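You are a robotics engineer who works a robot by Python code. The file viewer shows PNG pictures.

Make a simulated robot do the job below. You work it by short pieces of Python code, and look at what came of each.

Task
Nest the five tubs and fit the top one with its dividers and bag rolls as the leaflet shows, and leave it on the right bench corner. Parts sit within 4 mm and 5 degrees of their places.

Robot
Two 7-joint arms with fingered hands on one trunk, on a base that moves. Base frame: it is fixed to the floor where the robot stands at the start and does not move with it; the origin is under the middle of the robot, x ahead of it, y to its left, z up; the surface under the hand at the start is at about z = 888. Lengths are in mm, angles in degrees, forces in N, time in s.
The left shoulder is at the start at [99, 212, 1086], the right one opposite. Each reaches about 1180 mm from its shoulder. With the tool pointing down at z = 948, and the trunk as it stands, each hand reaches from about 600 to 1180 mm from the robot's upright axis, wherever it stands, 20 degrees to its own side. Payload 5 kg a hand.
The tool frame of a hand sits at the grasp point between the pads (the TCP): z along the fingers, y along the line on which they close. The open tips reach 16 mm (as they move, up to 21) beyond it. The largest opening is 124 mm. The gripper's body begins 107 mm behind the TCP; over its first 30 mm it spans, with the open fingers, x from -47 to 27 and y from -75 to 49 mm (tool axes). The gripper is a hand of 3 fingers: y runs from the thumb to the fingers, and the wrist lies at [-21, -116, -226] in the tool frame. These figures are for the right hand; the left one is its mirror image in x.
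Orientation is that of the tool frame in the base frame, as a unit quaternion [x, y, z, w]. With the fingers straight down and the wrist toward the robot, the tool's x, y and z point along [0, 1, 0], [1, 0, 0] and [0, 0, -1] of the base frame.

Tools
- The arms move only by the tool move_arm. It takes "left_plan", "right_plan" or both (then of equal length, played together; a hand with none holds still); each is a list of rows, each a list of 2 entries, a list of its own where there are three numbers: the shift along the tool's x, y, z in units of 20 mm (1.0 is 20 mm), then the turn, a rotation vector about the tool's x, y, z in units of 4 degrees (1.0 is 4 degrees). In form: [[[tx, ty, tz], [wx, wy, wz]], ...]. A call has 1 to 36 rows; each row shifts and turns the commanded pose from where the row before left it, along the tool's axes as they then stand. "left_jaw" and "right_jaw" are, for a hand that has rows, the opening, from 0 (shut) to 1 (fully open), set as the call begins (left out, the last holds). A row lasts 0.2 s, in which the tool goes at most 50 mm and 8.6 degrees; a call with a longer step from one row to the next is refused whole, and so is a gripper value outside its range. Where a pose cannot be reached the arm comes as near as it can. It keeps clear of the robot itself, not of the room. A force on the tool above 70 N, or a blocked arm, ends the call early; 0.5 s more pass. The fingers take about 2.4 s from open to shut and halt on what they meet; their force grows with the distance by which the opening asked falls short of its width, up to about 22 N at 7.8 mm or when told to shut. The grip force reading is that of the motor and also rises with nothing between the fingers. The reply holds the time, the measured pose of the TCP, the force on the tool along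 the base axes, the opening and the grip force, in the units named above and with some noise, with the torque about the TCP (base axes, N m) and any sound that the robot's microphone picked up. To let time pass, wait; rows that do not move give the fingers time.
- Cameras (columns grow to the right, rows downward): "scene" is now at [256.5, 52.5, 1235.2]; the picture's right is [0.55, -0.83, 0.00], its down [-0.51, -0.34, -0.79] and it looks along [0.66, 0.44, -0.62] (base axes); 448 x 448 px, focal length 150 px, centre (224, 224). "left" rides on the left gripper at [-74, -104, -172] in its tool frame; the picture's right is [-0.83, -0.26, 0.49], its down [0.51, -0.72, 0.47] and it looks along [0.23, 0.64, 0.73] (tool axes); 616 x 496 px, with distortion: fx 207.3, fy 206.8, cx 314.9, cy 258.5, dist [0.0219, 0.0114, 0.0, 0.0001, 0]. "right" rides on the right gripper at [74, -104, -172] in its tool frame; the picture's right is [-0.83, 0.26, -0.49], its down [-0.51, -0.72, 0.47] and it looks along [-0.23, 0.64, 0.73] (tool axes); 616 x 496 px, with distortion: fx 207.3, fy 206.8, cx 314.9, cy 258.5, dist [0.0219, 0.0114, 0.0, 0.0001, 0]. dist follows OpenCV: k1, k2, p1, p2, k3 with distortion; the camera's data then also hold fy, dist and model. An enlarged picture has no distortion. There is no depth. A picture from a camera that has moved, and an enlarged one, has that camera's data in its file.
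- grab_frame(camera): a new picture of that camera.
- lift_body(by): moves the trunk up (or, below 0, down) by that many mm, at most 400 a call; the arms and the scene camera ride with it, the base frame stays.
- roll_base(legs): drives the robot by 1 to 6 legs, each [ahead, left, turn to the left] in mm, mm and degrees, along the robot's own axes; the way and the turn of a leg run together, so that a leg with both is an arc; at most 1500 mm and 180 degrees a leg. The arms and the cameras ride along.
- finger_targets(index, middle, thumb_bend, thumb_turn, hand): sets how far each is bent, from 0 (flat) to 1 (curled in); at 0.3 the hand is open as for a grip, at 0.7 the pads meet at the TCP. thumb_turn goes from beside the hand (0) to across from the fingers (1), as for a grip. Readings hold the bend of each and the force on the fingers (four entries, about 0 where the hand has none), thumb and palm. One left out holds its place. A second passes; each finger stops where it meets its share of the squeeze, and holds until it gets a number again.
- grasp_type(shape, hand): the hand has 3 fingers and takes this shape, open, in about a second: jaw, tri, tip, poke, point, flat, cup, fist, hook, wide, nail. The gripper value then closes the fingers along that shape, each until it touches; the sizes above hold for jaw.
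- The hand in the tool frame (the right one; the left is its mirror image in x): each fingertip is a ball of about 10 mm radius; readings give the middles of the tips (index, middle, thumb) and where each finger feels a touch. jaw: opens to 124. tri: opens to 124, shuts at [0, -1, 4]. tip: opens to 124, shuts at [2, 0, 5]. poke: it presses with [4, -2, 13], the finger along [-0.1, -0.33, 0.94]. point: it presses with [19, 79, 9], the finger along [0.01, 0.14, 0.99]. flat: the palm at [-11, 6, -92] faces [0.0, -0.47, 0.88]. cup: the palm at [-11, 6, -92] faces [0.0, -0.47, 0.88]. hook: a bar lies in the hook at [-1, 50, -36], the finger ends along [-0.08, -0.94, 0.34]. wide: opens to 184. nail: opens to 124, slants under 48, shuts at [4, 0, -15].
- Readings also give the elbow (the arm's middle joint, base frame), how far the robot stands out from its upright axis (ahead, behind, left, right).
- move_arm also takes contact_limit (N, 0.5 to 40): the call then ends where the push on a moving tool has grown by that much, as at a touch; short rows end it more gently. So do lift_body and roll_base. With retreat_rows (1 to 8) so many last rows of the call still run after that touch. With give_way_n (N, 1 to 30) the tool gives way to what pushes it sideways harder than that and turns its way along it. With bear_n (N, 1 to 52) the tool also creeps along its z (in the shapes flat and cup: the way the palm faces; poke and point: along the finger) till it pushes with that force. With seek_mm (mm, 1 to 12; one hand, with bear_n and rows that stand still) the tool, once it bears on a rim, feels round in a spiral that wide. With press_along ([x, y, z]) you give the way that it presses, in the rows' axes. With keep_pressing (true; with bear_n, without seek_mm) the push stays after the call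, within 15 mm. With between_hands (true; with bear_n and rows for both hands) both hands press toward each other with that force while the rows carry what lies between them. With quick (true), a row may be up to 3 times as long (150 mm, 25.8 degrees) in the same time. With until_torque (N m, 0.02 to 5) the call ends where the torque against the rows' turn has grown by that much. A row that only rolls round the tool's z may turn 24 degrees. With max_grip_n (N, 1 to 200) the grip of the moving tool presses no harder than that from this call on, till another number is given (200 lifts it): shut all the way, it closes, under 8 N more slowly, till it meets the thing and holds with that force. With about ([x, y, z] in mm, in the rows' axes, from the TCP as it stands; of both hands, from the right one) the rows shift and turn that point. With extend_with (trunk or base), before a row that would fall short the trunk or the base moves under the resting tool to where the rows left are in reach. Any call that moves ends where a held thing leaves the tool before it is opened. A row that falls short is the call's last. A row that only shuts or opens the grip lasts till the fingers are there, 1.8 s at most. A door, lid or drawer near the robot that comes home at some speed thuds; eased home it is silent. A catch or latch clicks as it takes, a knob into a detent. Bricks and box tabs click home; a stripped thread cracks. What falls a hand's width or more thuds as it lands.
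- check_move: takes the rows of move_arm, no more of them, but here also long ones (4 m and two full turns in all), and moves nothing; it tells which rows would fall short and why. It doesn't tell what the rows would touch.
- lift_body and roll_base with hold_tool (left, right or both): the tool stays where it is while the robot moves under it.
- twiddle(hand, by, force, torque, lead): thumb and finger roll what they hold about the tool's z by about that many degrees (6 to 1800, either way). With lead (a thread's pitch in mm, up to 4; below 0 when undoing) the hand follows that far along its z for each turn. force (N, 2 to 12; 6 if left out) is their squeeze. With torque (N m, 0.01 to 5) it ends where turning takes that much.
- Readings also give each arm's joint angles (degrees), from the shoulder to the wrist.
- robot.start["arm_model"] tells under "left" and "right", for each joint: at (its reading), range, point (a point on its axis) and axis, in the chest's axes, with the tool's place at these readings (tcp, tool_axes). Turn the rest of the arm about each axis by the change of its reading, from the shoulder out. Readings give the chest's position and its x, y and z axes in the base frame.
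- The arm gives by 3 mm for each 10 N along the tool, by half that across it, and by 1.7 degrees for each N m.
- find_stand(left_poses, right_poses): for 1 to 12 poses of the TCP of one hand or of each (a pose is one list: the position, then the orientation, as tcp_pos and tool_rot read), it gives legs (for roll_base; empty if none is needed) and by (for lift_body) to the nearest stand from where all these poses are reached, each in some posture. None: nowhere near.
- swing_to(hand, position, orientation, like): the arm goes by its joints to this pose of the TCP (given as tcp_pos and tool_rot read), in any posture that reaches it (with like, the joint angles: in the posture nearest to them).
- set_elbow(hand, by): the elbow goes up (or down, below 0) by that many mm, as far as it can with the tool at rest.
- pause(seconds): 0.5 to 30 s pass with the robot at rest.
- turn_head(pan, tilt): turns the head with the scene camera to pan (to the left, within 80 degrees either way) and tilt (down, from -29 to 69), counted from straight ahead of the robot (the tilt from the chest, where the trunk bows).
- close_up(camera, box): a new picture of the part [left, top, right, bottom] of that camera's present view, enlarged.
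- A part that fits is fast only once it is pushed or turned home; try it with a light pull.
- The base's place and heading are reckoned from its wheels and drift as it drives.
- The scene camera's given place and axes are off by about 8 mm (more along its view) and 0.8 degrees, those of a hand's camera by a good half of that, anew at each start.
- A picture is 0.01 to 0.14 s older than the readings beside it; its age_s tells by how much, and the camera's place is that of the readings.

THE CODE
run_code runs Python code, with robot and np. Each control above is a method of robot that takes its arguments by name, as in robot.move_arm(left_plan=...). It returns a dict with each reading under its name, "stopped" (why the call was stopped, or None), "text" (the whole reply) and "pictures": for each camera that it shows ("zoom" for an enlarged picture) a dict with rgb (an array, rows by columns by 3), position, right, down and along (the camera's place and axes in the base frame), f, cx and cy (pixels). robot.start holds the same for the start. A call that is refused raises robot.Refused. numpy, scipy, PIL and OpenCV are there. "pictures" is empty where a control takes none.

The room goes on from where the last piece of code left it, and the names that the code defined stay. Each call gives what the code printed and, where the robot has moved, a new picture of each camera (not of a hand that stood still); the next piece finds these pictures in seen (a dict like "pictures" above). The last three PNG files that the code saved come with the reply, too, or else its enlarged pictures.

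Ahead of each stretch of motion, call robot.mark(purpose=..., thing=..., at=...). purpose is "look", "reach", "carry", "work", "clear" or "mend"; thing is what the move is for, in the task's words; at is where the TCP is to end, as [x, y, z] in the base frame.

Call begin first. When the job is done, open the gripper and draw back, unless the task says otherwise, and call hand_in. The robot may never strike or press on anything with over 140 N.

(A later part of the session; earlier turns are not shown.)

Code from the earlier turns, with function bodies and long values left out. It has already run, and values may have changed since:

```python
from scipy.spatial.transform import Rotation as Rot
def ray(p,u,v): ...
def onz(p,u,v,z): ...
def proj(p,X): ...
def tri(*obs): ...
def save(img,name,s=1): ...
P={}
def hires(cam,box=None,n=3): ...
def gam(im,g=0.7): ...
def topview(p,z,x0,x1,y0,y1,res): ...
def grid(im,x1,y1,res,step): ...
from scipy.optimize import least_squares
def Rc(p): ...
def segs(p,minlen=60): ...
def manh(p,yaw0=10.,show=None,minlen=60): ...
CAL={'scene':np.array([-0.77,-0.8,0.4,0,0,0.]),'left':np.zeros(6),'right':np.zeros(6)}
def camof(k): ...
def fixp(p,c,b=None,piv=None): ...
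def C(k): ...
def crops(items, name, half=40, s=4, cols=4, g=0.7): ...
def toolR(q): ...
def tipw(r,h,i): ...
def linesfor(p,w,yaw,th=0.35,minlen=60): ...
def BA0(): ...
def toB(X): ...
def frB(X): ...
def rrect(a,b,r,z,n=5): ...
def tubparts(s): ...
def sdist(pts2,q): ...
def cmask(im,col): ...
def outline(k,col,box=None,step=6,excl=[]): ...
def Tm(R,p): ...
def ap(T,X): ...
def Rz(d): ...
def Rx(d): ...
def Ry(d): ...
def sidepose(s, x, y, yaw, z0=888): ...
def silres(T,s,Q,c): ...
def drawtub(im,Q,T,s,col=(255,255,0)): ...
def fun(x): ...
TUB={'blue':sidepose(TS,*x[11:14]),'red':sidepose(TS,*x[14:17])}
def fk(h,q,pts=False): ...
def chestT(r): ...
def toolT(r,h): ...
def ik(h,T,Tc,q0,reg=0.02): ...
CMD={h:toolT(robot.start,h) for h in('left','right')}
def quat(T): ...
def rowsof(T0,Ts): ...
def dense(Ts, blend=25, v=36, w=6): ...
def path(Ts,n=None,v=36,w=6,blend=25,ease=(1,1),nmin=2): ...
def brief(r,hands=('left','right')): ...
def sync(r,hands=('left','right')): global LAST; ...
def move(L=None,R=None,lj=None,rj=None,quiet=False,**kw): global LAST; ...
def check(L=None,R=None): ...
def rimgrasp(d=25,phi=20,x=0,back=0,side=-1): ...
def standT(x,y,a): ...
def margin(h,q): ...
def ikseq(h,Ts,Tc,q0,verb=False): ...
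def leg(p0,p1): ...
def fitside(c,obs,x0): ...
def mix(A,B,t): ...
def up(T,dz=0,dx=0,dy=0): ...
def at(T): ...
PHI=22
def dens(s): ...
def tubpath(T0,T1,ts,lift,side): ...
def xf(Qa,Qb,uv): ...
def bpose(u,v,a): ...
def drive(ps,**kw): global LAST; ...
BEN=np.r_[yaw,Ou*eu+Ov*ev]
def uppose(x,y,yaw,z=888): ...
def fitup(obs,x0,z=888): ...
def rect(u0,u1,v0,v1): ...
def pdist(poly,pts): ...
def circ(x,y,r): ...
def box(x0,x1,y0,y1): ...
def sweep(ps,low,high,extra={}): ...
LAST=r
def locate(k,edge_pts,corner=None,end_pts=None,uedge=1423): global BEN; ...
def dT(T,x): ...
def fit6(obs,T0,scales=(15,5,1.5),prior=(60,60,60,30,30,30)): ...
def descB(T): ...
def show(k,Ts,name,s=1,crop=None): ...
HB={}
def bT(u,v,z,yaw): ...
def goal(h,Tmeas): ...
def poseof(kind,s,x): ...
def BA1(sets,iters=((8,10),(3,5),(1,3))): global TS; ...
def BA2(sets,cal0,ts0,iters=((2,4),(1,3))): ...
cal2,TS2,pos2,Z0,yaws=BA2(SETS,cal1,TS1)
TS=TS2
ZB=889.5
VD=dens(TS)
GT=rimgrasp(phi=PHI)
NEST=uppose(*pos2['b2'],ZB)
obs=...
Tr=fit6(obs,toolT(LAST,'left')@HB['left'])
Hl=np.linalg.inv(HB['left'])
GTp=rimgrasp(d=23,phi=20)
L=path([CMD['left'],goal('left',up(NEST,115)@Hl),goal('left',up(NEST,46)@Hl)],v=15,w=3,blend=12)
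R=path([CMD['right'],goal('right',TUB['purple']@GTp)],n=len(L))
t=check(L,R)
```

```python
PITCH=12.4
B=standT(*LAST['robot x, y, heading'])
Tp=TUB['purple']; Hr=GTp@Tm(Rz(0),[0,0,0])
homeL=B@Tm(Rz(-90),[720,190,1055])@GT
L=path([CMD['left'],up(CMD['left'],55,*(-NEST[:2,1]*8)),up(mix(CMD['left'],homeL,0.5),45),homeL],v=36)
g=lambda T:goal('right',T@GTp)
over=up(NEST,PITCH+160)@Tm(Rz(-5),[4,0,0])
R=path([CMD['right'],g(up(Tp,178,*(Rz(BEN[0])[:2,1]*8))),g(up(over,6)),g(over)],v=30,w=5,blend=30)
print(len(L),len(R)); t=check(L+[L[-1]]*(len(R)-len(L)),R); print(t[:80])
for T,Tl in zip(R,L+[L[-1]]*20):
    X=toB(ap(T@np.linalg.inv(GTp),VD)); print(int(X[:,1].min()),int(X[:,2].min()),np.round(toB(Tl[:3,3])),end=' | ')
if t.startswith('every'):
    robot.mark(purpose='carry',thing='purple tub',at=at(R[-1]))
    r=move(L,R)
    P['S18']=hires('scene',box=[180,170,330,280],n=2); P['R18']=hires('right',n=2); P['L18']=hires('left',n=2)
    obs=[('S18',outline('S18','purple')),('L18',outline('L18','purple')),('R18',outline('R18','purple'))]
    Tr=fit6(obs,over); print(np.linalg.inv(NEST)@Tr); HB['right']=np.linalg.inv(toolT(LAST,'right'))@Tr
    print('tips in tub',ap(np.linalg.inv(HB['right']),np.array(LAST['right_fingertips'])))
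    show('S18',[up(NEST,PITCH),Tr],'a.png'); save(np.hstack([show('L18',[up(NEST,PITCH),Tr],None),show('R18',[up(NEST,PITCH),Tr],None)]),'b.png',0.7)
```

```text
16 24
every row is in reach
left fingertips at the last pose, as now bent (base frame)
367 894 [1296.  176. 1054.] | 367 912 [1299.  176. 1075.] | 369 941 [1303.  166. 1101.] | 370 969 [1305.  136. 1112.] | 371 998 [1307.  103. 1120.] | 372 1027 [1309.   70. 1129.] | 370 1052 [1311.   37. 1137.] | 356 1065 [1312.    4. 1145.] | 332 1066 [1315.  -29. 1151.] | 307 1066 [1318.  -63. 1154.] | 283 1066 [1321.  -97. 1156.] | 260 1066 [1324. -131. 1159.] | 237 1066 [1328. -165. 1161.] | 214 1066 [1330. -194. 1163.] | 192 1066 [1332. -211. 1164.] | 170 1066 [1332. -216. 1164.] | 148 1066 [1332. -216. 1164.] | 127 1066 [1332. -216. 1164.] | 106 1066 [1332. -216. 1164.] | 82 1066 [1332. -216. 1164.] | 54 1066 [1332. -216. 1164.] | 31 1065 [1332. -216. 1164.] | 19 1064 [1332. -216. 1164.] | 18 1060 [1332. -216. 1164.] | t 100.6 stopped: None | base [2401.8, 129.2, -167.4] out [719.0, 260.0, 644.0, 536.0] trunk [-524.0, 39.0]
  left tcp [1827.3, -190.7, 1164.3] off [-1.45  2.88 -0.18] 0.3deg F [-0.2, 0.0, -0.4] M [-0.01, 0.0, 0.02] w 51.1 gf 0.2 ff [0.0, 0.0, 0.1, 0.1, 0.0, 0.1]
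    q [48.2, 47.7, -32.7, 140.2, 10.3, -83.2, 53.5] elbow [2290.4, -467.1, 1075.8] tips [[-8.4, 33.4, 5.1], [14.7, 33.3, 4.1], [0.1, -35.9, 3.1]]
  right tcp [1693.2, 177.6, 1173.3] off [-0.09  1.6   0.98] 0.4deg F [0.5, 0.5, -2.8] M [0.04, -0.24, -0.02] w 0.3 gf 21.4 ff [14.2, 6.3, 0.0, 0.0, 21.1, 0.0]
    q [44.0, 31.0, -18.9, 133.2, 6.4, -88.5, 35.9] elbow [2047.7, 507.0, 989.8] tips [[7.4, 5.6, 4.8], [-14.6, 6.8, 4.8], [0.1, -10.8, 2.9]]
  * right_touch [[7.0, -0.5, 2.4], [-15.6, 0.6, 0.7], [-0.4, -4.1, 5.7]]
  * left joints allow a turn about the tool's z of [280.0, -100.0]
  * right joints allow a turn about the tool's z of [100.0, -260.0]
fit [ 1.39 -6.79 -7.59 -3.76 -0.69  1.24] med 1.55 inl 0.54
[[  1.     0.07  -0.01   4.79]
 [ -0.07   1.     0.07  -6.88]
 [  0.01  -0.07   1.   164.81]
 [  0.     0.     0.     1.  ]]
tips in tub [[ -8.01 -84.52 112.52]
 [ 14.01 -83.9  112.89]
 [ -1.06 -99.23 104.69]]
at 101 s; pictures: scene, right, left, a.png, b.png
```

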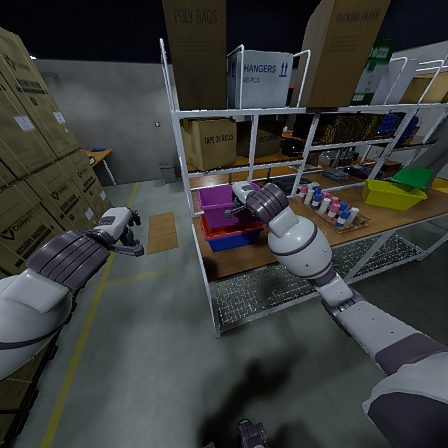

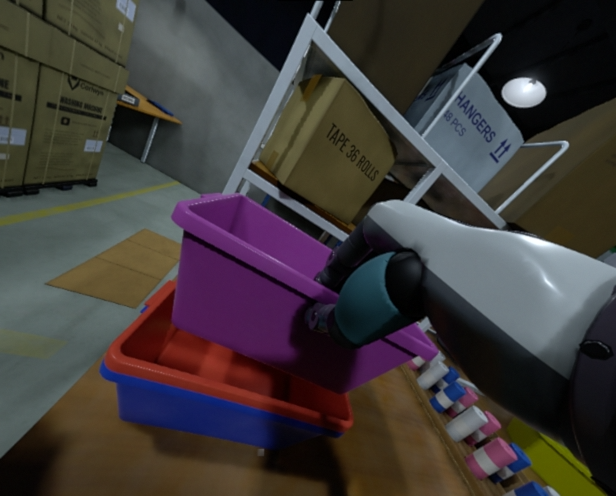

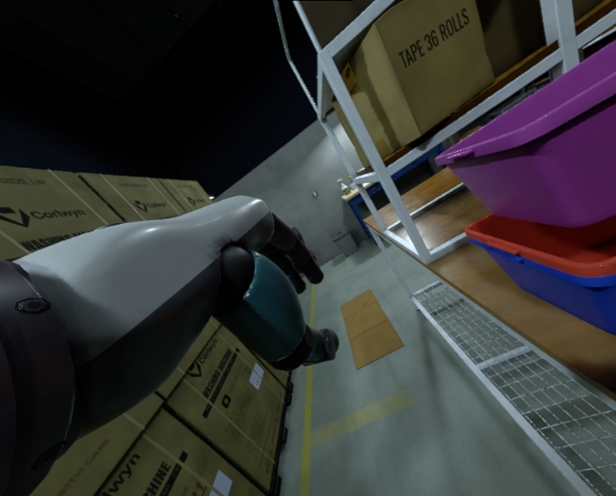

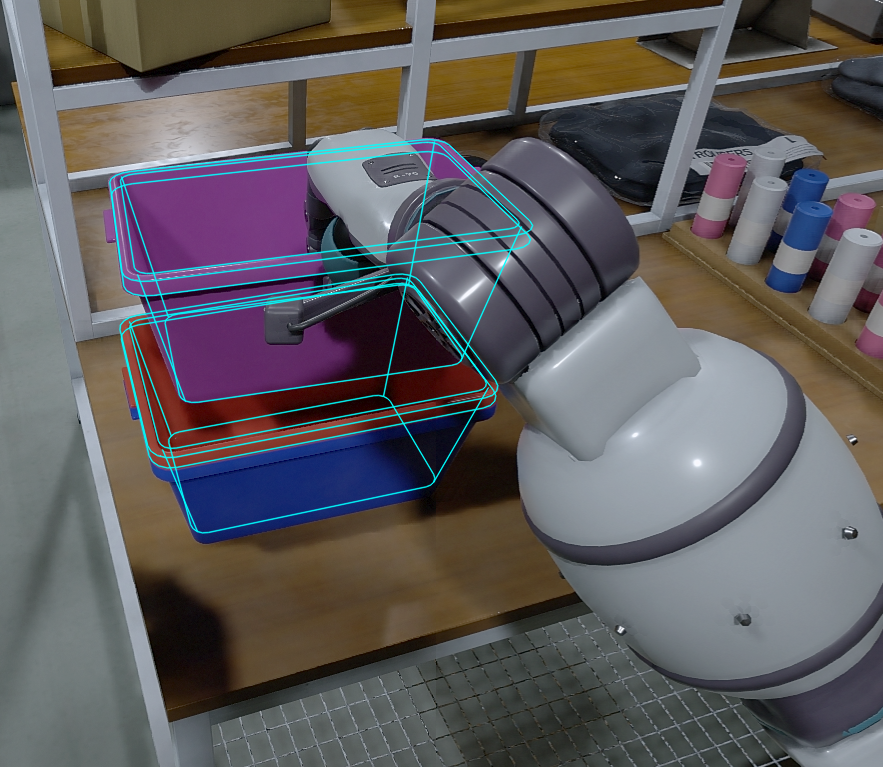

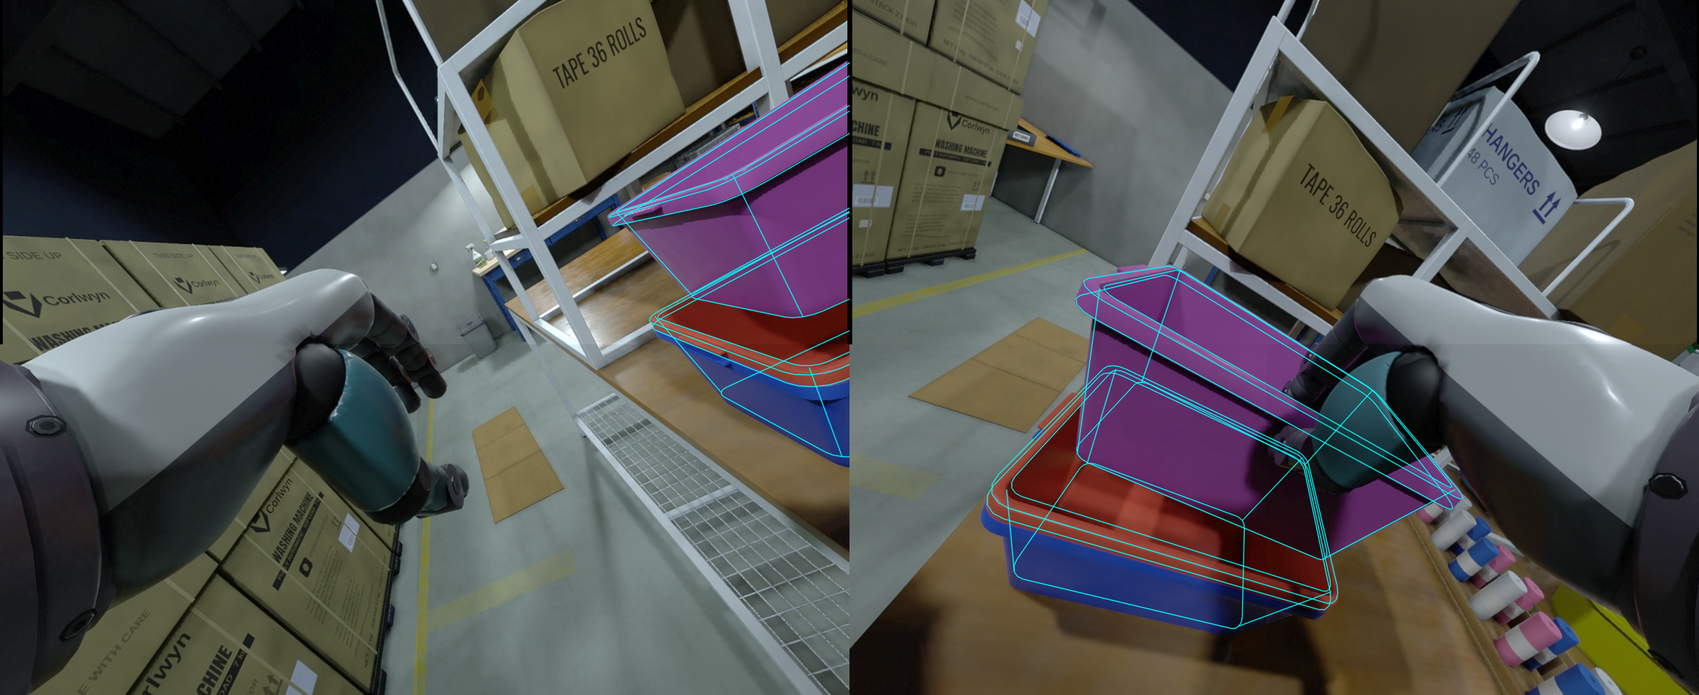

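```python
Hr=np.linalg.inv(HB['right'])
R=path([CMD['right'],goal('right',up(NEST,PITCH+115)@Hr),goal('right',up(NEST,PITCH+44)@Hr)],v=15,w=3,blend=12)
t=check(R=R); print(len(R),t[:60])
if t.startswith('every'):
    robot.mark(purpose='carry',thing='purple tub',at=at(R[-1]))
    r=move(R=R)
    if not r['stopped'] and r['right_wrist_force'][2]<3:
        homeR=B@Tm(Rz(-90),[720,-195,1075])@GT
        robot.mark(purpose='clear',thing='purple tub',at=at(homeR))
        r=move(R=[CMD['right']],rj=0.40)
        R=path([CMD['right'],up(CMD['right'],45,*(-NEST[:2,1]*8)),homeR],v=30)
        r=move(R=R)
        P['S19']=hires('scene',box=[180,170,330,280],n=2); P['R19']=hires('right',n=2); P['L19']=hires('left',n=2)
        save(np.hstack([show('L19',[up(NEST,2*PITCH)],None),show('R19',[up(NEST,2*PITCH)],None)]),'b.png',0.7)
        P['S19z']=hires('scene',box=[295,150,448,250],n=3); save(gam(P['S19z']),'a.png')
```

```text
11 every row is in reach
right fingertips at the last pose, as 
t 103.1 stopped: None | base [2401.8, 129.2, -167.4] out [715.0, 260.0, 644.0, 551.0] trunk [-524.0, 39.0]
  right tcp [1693.9, 180.8, 1059.4] off [-0.04  2.58  1.25] 0.2deg F [0.3, -0.1, -2.9] M [0.08, -0.23, 0.02] w 0.2 gf 21.4 ff [14.5, 6.8, 0.0, 0.0, 21.9, 0.0]
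    q [28.3, 32.9, -18.4, 130.3, -0.9, -67.1, 38.6] elbow [2147.0, 540.2, 951.0] tips [[7.4, 5.6, 4.8], [-15.8, 8.8, 3.8], [-1.1, -11.5, 2.6]]
  * right_touch [[6.7, 0.0, 1.7], [-14.4, 1.0, 0.4], [-0.2, -4.2, 5.4]]
  * right joints allow a turn about the tool's z of [120.0, -290.0]
t 107.9 stopped: None | base [2401.8, 129.2, -167.4] out [730.0, 260.0, 645.0, 553.0] trunk [-524.0, 39.0]
  right tcp [1696.7, 180.4, 1067.6] off [2.76 2.18 9.45] 0.3deg F [0.8, 4.8, 16.1] M [0.11, -0.39, 0.09] w 53.1 gf 0.1 ff [0.1, 0.1, 0.0, 0.0, 24.7, 0.0]
    q [29.1, 33.2, -18.2, 130.8, 0.2, -68.3, 38.2] elbow [2141.1, 543.4, 954.8] tips [[8.6, 35.0, 5.2], [-14.7, 35.3, 4.7], [-0.1, -35.9, 3.4]]
  * left_mean force [0.06, 0.07, 0.01]
  * right_mean force [0.67, 2.93, 13.42]
  * right_touch [None, None, [3.9, -38.8, 11.8]]
  * right joints allow a turn about the tool's z of [120.0, -290.0]
t 110.0 stopped: None | base [2401.8, 129.2, -167.4] out [684.0, 260.0, 645.0, 561.0] trunk [-524.0, 39.0]
  right tcp [1745.9, 183.3, 1183.9] off [ 1.13  1.15 -0.58] 0.4deg F [0.5, 0.8, 0.3] M [0.01, 0.01, 0.01] w 50.8 gf 0.0 ff [0.0, 0.1, 0.0, 0.0, 0.0, 0.0]
    q [40.3, 34.4, -16.2, 140.9, 10.9, -87.4, 35.9] elbow [2071.3, 537.4, 991.6] tips [[8.6, 35.0, 5.2], [-14.7, 35.3, 4.7], [1.8, -34.6, 3.6]]
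  * right joints allow a turn about the tool's z of [100.0, -260.0]
at 110 s; pictures: scene, right, b.png, a.png
```

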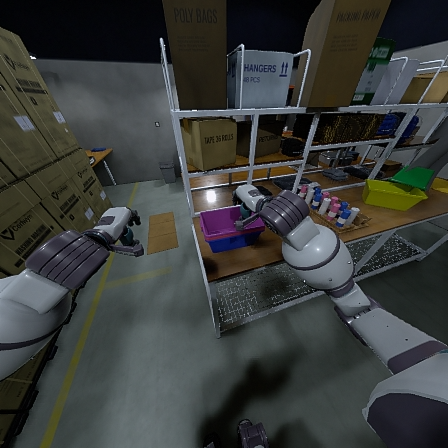

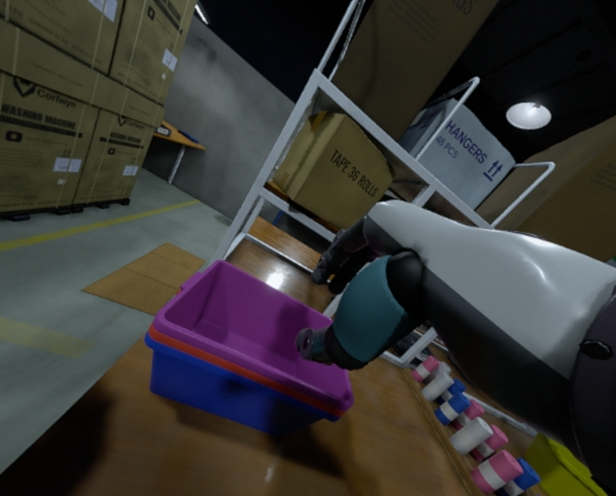

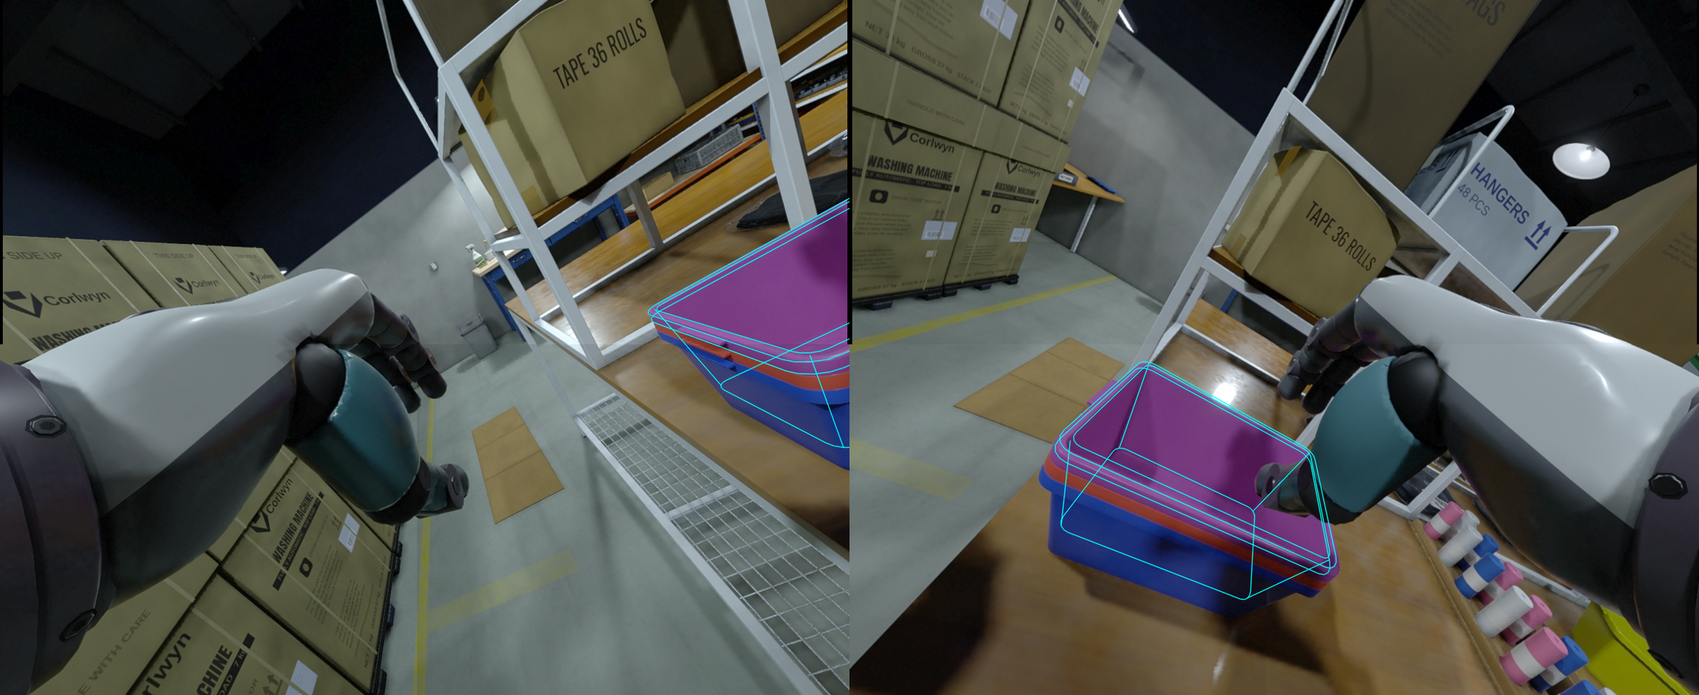

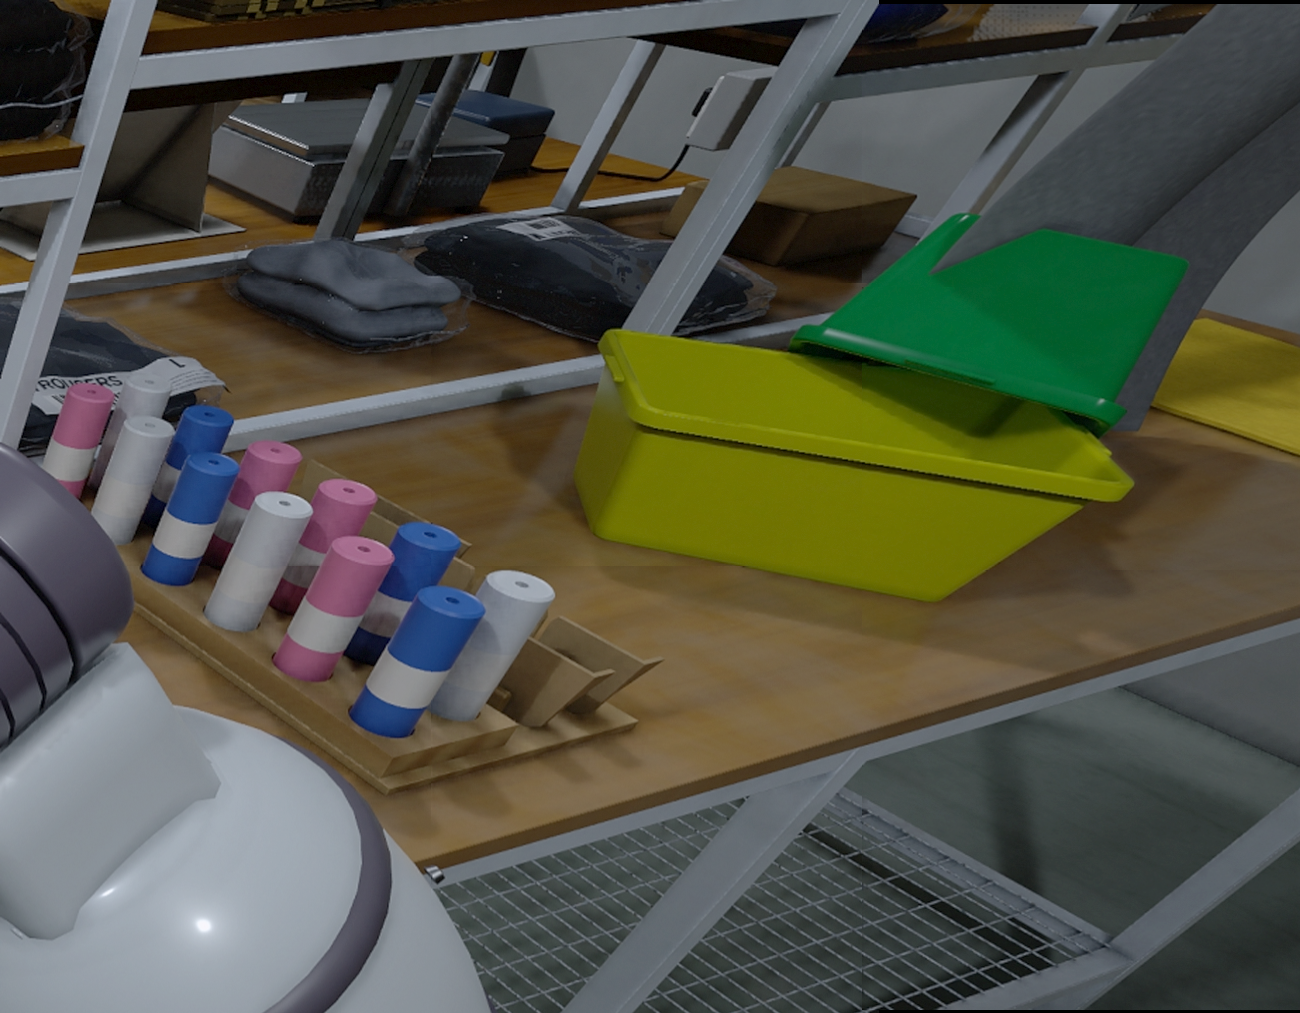

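```python
oy=outline('S19z','yellow',(560,320,1140,610)); p=frB([1199,1444,0]); TUB['yellow']=fitup([('S19z',oy)],[p[0],p[1],BEN[0]+43],ZB)
og=outline('S19z','green',(780,200,1200,440))
best=None
for yw in (70,90,110,130):
    T0=bT(1200,1760,1080,yw)@Tm(Ry(28)@Rx(180),[0,0,0])
    # lowest point on the bench
    f=lambda x:np.r_[silres(dT(T0,x),TS,C('S19z'),og),(ap(dT(T0,x),np.vstack(tubparts(TS)))[:,2].min()-ZB)*3,x/np.array([100,100,100,30,30,30])]
    x=np.zeros(6)
    for fs in (30,8,2):
        s=least_squares(f,x+1e-3,loss='cauchy',f_scale=fs); x=s.x
    T=dT(T0,x); print(yw,round(s.cost),descB(T))
    if best is None or s.cost<best[0]: best=(s.cost,T)
TUB['green']=best[1]
show('S19z',[TUB['green'],TUB['yellow']],'a.png',1.3,(500,150,1300,650))
print(toB(ap(TUB['green'],rrect(121,71,14,0)[2::5])),toB(ap(TUB['green'],rrect(152,103,20,134)[2::5])))
print(toB(onz(C('S19z'),1140,430,ZB)))
```

```text
[1271.4  1371.76   59.13] bench [1187.91 1439.  ] 44.51942680457839 0.8381907464564051
70 810 (array([1186.63, 1740.14, 1106.96]), array([168.39,  11.36,  61.15]))
90 1009 (array([1188.09, 1760.71, 1098.78]), array([174.66,  16.35,  71.97]))
110 808 (array([1110.77, 1896.86, 1067.53]), array([163.74,   9.72,  60.95]))
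130 842 (array([1189.71, 1735.67, 1111.24]), array([-164.92,    5.7 ,  179.1 ]))
[[1224.4  1969.16 1066.25]
 [1112.51 1767.71 1105.73]
 [ 997.15 1824.55 1068.81]
 [1109.04 2026.   1029.33]] [[1286.72 1944.31  942.86]
 [1146.84 1692.46  992.22]
 [ 979.33 1774.99  938.61]
 [1119.21 2026.84  889.25]]
[1167.35 2041.2   889.5 ]
at 110 s; pictures: a.png
```

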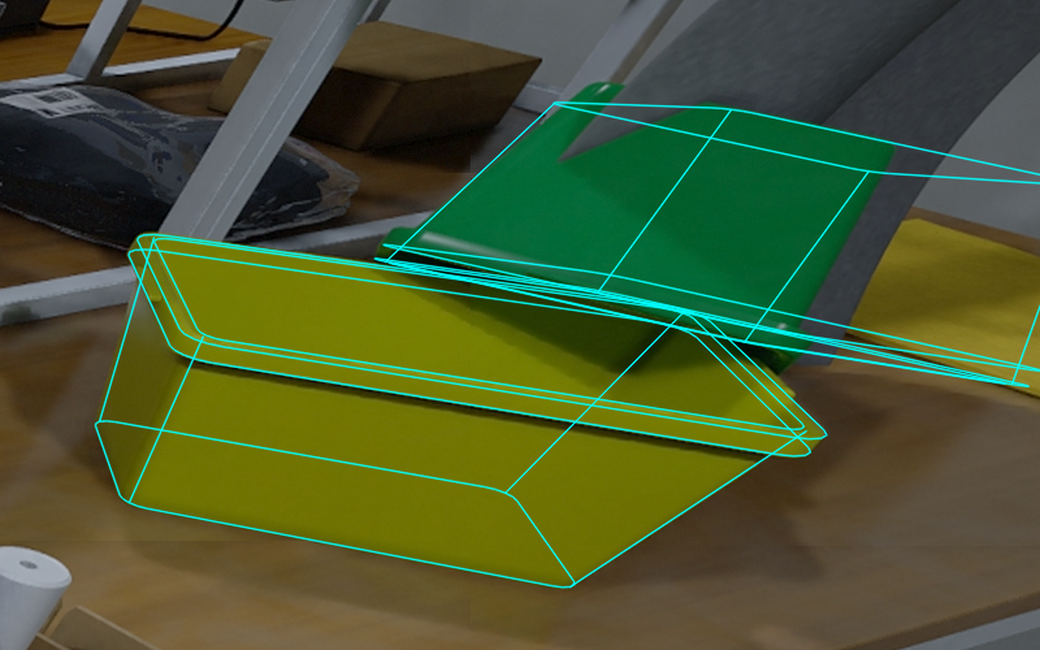

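```python
NESTB=descB(NEST); print(NESTB)
robot.mark(purpose='reach',thing='green tub',at=list(frB([1200,1455,1184])))
r=drive([bpose(1850,160,180),bpose(1840,1260,180)])
P['S20']=hires('scene',n=3); save(gam(P['S20']),'a.png')
P['R20']=hires('right',n=2); P['L20']=hires('left',n=2); save(gam(P['R20']),'b.png')
```

```text
(array([1204.07,  183.28,  889.5 ]), array([ 0.  ,  0.  , 87.82]))
[[  122.  -206.     2.]
 [   10. -1100.     0.]]
t 121.9 stopped: None | base [1935.5, 1379.5, -163.4] out [685.0, 260.0, 645.0, 561.0] trunk [-524.0, 39.0]
  left tcp [1385.2, 1017.9, 1164.6] off [-1.16  0.37  0.12] 0.3deg F [0.3, -0.5, -0.3] M [-0.01, 0.01, 0.04] w 51.1 gf 0.0 ff [0.1, 0.1, 0.0, 0.0, 0.0, 0.0]
    q [48.4, 47.7, -32.6, 140.3, 10.4, -83.4, 53.5] elbow [1863.1, 776.5, 1076.8] tips [[-8.4, 33.4, 5.1], [14.7, 33.3, 4.1], [0.1, -35.9, 3.1]]
  right tcp [1276.3, 1387.8, 1183.6] off [-0.07  1.31 -0.88] 0.2deg F [0.1, 0.4, -0.6] M [-0.01, -0.04, 0.01] w 50.8 gf 0.0 ff [0.1, 0.1, 0.0, 0.1, 0.0, 0.0]
    q [40.2, 34.5, -16.2, 140.9, 11.0, -87.4, 35.9] elbow [1578.6, 1760.8, 990.6] tips [[8.6, 35.0, 5.2], [-14.7, 35.3, 4.7], [1.8, -34.6, 3.6]]
at 122 s; pictures: scene, right, left, a.png, b.png
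```

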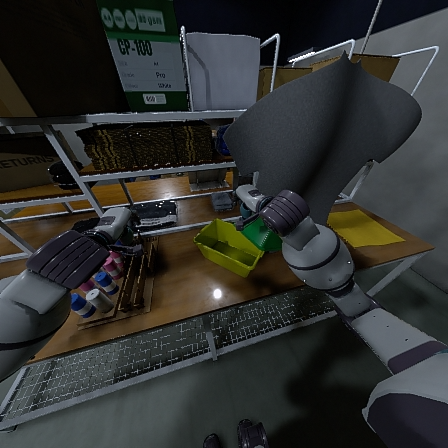

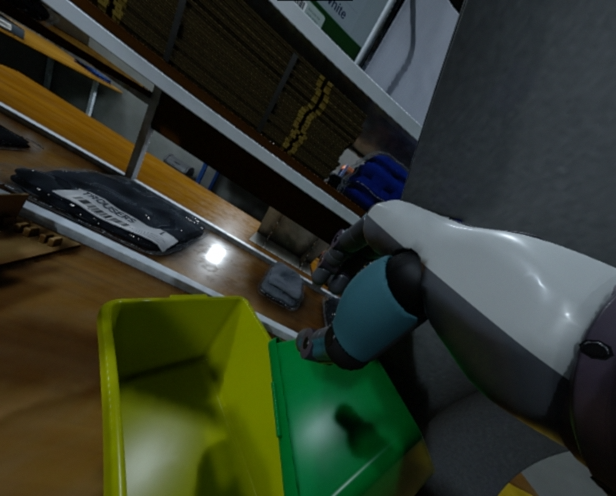

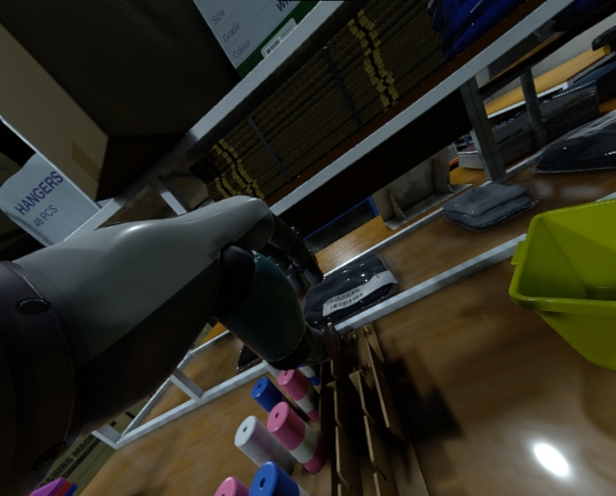

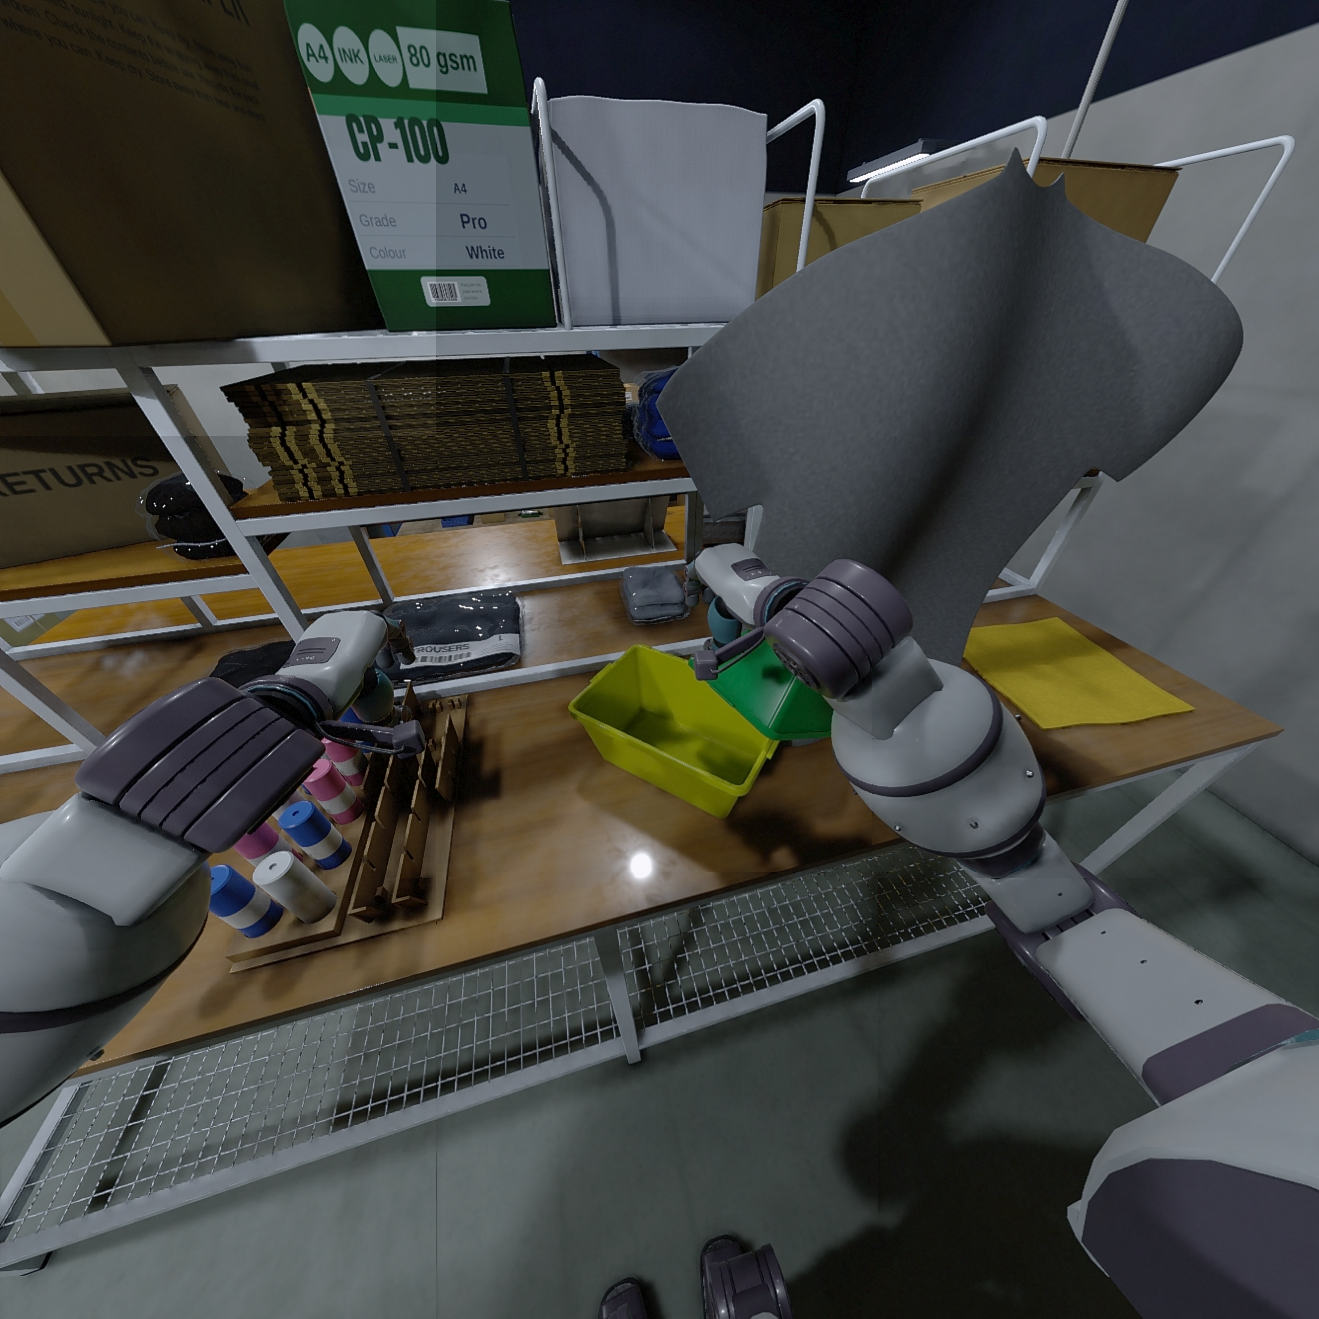

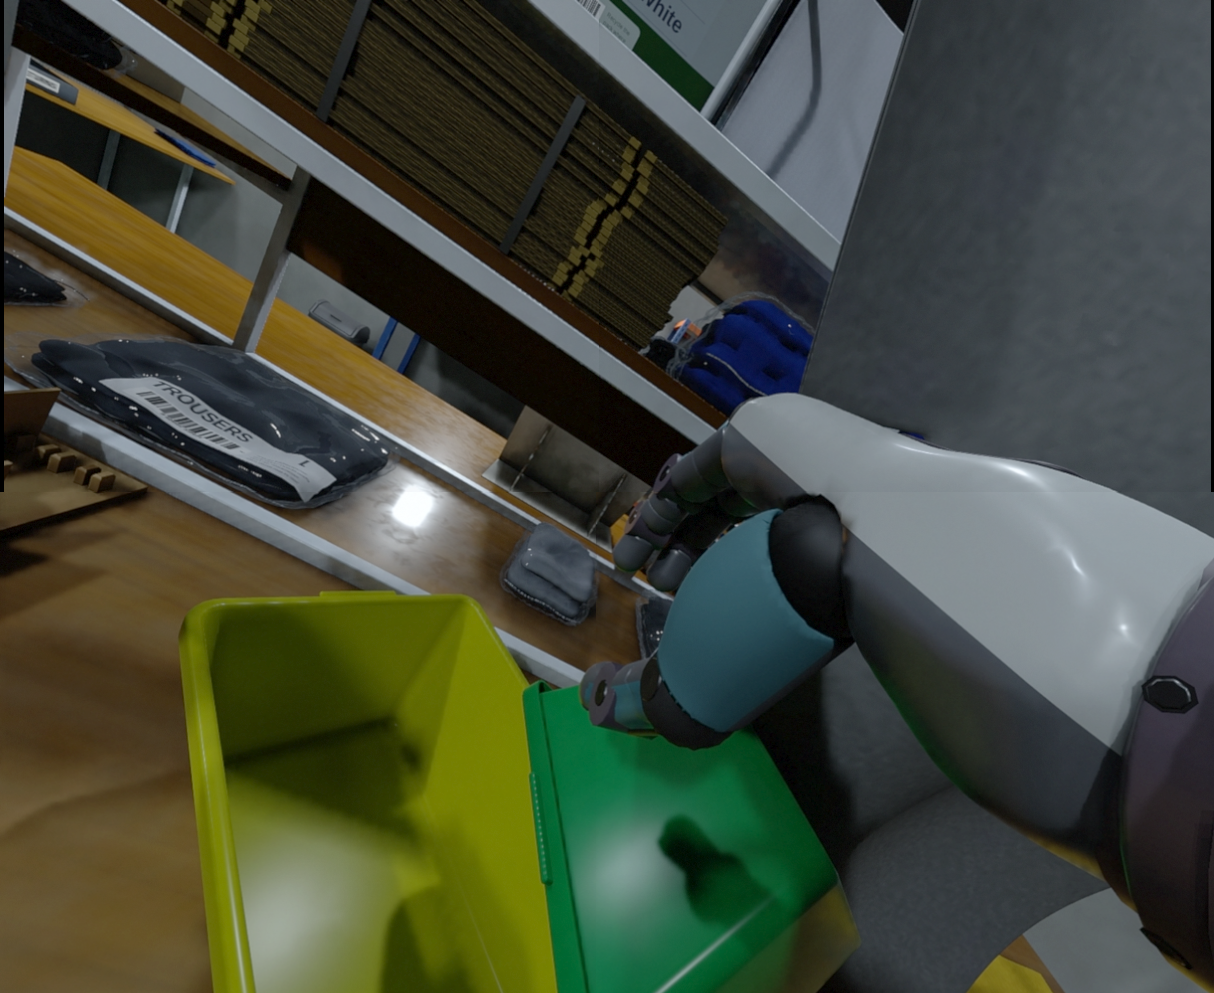

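```python
BENS={}
for k in ['S12','S12z']: BENS[k]=np.array([12.2,497.05,-245.08])
for k in ['S13','S13z']: BENS[k]=np.array([14.6,489.65,-315.77])
for k in P:
    if k[1:3] in('14','15','16','17','18','19'): BENS[k]=BEN.copy()
locate('S20',[(80,1069),(600,923),(1283,731)])
print(toB(onz(C('S20'),1283,731,ZB-1)))
P['S20z']=hires('scene',box=[180,180,330,290],n=2)
TUB['yellow']=fitup([('S20z',outline('S20z','yellow',(50,150,560,600))),('R20',outline('R20','yellow',(170,580,570,993))),('L20',outline('L20','yellow'))],[*frB([1188,1439,0])[:2],BEN[0]+44.5],ZB)
def CB(k):
    b=BENS[k]; Bm=Rz(b[0]); q=dict(C(k))
    q['position']=(q['position']-np.r_[b[1:],0])@Bm
    for a in('right','down','along'): q[a]=q[a]@Bm
    return q
for k in['S20','S20z','R20','L20']: BENS[k]=BEN.copy()
z=1/1.3
for n,o in dict(neckL=[('S13z',925*z,80*z),('S20',1063,174)],neckR=[('S13z',972*z,69*z),('S20',1016,150)],slL=[('S13z',620*z,447*z),('S20',715,519)],slR=[('S13z',873*z,411*z),('S20',1118,480)],shL=[('S13z',722*z,270*z),('S20',658,403)]).items():
    print(n,tri(*[(CB(k),u,v) for k,u,v in o]))
save(gam(P['S20z'],0.6),'a.png',1.4)
```

```text
BEN [  16.09  520.57 -359.75] robot [1841.55 1278.95] 180.50909609829833 res [-0.05  0.08 -0.02]
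[1423.58 2526.63  888.5 ]
[1267.73 1355.32   60.05] bench [1193.24 1440.8 ] 43.96339444159044 4.64966631959183
neckL (array([1138.58, 1854.86, 1611.78]), [0.0, 0.0])
neckR (array([1207.24, 1724.37, 1611.45]), [0.1, 0.1])
slL (array([1178.29, 1485.99, 1311.28]), [1.6, 1.6])
slR (array([1202.56, 2088.62, 1308.86]), [0.2, 0.2])
shL (array([1210.09, 1408.12, 1453.36]), [11.7, 11.7])
at 122 s; pictures: a.png
```

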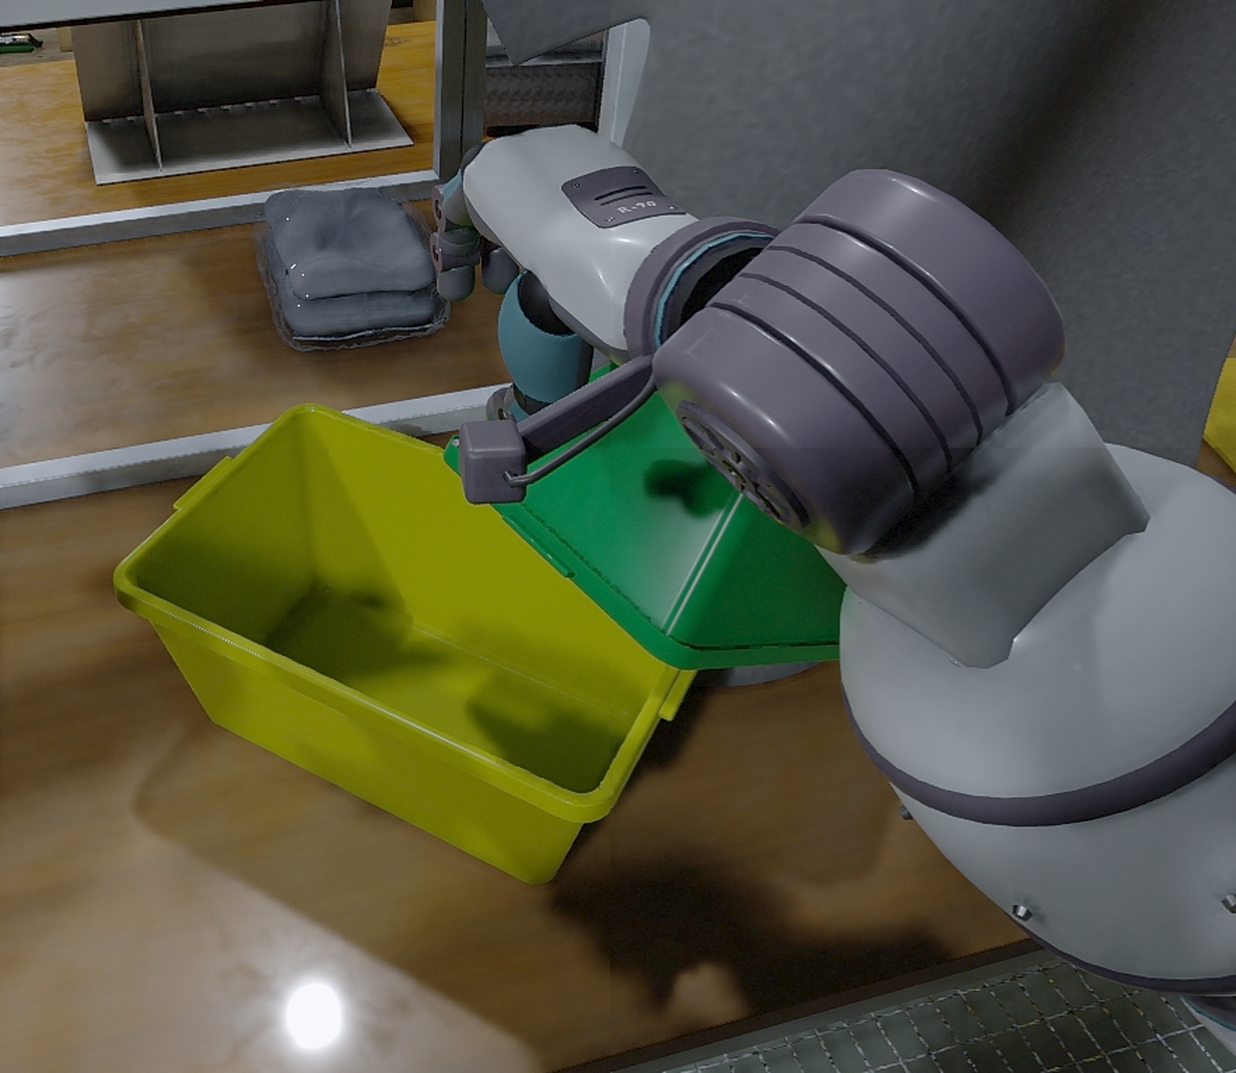

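```python
q=1/1.4
A=tri((CB('S20z'),449*q,452*q),(CB('R20'),532,692),(CB('S19z'),800,338)); Bc=tri((CB('S20z'),688*q,660*q),(CB('S19z'),1117,413))
Cc=tri((CB('R20'),833,878),(CB('S19z'),1183,264)); print(A,Bc,Cc)
d=Bc[0]-A[0]; yw=np.degrees(np.arctan2(d[1],d[0]))+90; print(yw,np.linalg.norm(d))
M=(A[0]+Bc[0])/2; tl=np.degrees(np.arcsin((M[2]-ZB-3)/300))
R0=Rz(yw)@Ry(tl)@Rx(180); T0=Tm(R0,M-R0@np.array([-147,0,130]))
og={'S19z':outline('S19z','green',(780,200,1200,440),excl=[(920,205,1050,285)]),
    'S13z':outline('S13z','green',(300,440,520,600),excl=[(385,450,440,500)]),
    'S12z':outline('S12z','green',(270,90,540,270),excl=[(318,100,360,175)]),
    'R20':outline('R20','green',(500,660,900,993),excl=[(570,600,760,760)]),
    'S20z':outline('S20z','green',(300,250,620,500),excl=[(325,200,620,362),(520,300,640,455)])}
VT=np.vstack(tubparts(TS))
def f(x):
    T=dT(T0,x)
    r=[silres(T,TS,CB(k),o)*(1 if k in('S19z','R20','S20z') else 0.3) for k,o in og.items()]
    return np.r_[np.concatenate(r),(ap(T,VT)[:,2].min()-ZB)*3,x/np.array([40,40,40,20,20,20])]
x=np.zeros(6)
for fs in (15,5,2):
    s=least_squares(f,x+1e-3,loss='cauchy',f_scale=fs); x=s.x
TG=dT(T0,x); print(x,Rot.from_matrix(TG[:3,:3]).as_euler('xyz',degrees=True),TG[:3,3])
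print(ap(TG,rrect(121,71,14,0)[2::5]),ap(TG,rrect(152,103,20,134)[2::5]))
def BT(): return Tm(Rz(BEN[0]),np.r_[BEN[1:],0])
def showB(k,Ts,crop=None):
    im=gam(P[k],0.6).copy()
    for T in Ts: drawtub(im,CB(k),T,TS,(255,0,255))
    return im if crop is None else im[crop[1]:crop[3],crop[0]:crop[2]]
save(np.vstack([np.hstack([showB('S19z',[TG],(700,150,1300,550)),showB('R20',[TG],(450,590,1050,990))]),np.hstack([showB('S20z',[TG],(250,180,850,580)),showB('S13z',[TG],(150,350,750,750))])]),'a.png')
```

```text
(array([1117.5 , 1482.32, 1041.52]), [1.4, 2.4, 3.0]) (array([1304.8 , 1547.5 , 1041.76]), [5.0, 5.0]) (array([1245.72, 1630.24, 1132.69]), [4.0, 4.0])
109.1885560811611 198.32280951970282
[-35.08  -7.2  -28.38   2.46  15.96  -5.27] [-175.65   13.65  114.19] [1146.56 1678.62 1123.43]
[[1161.35 1808.48 1090.9 ]
 [1254.45 1601.24 1146.09]
 [1131.77 1548.76 1155.96]
 [1038.67 1756.   1100.77]] [[1181.08 1813.33  951.93]
 [1297.47 1554.25 1020.92]
 [1119.33 1478.04 1035.25]
 [1002.94 1737.12  966.26]]
at 122 s; pictures: a.png
```

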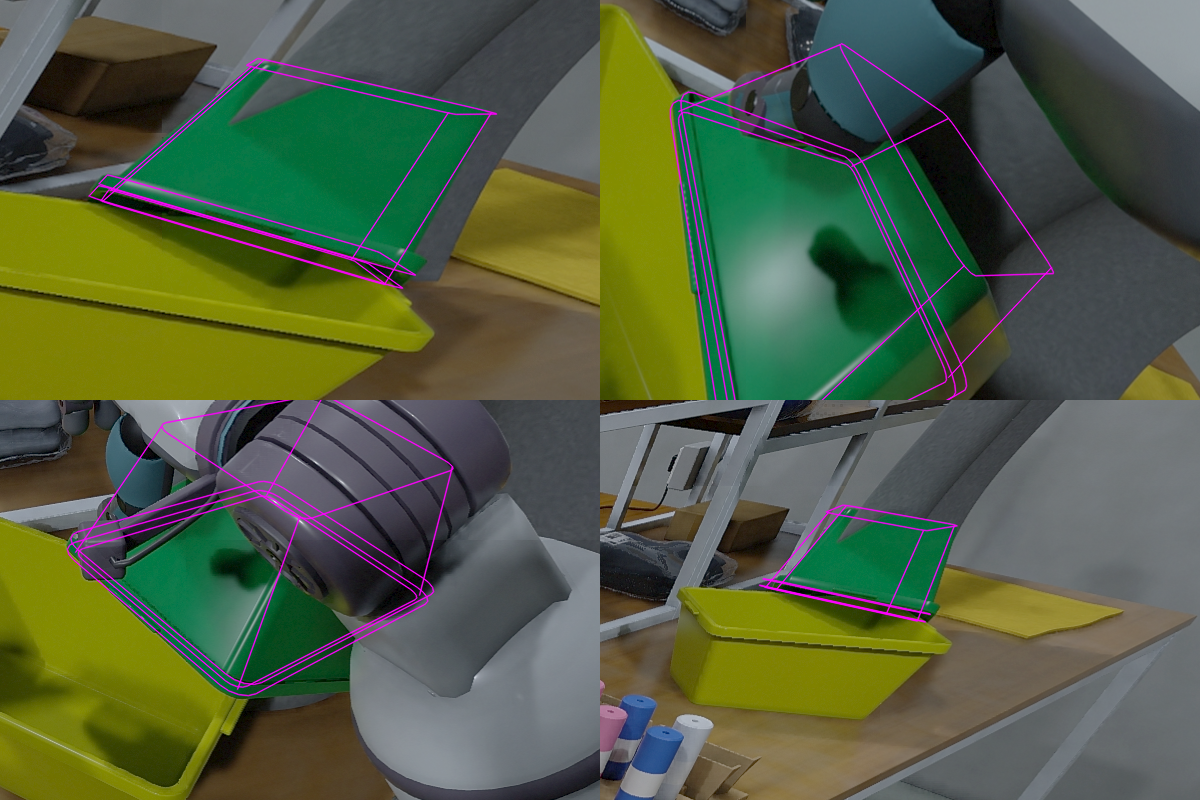

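```python
sil={'S20z':np.array([[720,667],[780,663],[835,659],[600,605],[640,640],[520,535]])/1.4,
 'R20':np.array([[524,700],[530,760],[548,900],[556,985],[560,686],[770,755],[815,840]],float),
 'S19z':np.array([[880,280],[930,235],[850,305],[1080,238],[1150,251],[1187,268],[1160,320],[1135,365],[793,343],[1124,413],[900,372],[1050,408]],float)}
def f(x):
    T=dT(T0,x)
    r=[silres(T,TS,CB(k),o)*(0.3 if k=='S19z' else 1) for k,o in sil.items()]
    r.append((proj(CB('R20'),ap(T,[[-116,-66,1]]))[0]-[833,878])*0.3 if False else [])
    sg=1 if (ap(T,[0,50,0])-ap(T,[0,0,0]))[0]>0 else -1
    r.append((proj(CB('R20'),ap(T,[[-116,sg*67,2]]))[0]-[833,878])*0.4)
    r.append((proj(CB('R20'),ap(T,[[-158,sg*27,132],[-158,-sg*27,132]]))-[[544,882],[531,773]]).ravel()*0.3)
    return np.r_[np.concatenate(r),(ap(T,VT)[:,2].min()-ZB)*2,x/np.array([40,40,40,20,20,20])]
s=least_squares(f,np.zeros(6)+1e-3); x=s.x; print(np.round(s.fun,1))
TG=dT(T0,x); print(x,Rot.from_matrix(TG[:3,:3]).as_euler('xyz',degrees=True),TG[:3,3])
print(ap(TG,rrect(121,71,14,0)[2::5]),ap(TG,rrect(152,103,20,134)[2::5]))
save(np.vstack([np.hstack([showB('S19z',[TG],(700,150,1300,550)),showB('R20',[TG],(450,590,1050,990))]),np.hstack([showB('S20z',[TG],(250,180,850,580)),showB('S13z',[TG],(150,350,750,750))])]),'a.png')
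```

```text
[  1.5   3.6   5.3  -0.6  -2.7   1.6   2.5   2.6  -1.   -0.3   0.1   2.4   1.4   1.3   2.6   1.   -0.7   0.5  -1.8  -3.4  -2.6   1.9   0.3 -20.6 -15.   -1.6
  -0.5  -0.8  -0.9  -0.1  -0.4   2.   -0.3   0.2  -0.    0.2   0.   -0.1]
[-10.41   6.49  -0.18   3.62   0.17  -1.38] [-175.6    29.59  110.77] [1157.05 1690.1  1086.69]
[[1184.27 1806.43 1024.5 ]
 [1256.37 1616.33 1139.95]
 [1129.84 1573.77 1148.88]
 [1057.74 1763.86 1033.44]] [[1217.63 1774.49  891.86]
 [1307.76 1536.84 1036.19]
 [1124.03 1475.04 1049.16]
 [1033.89 1712.68  904.84]]
at 122 s; pictures: a.png
```

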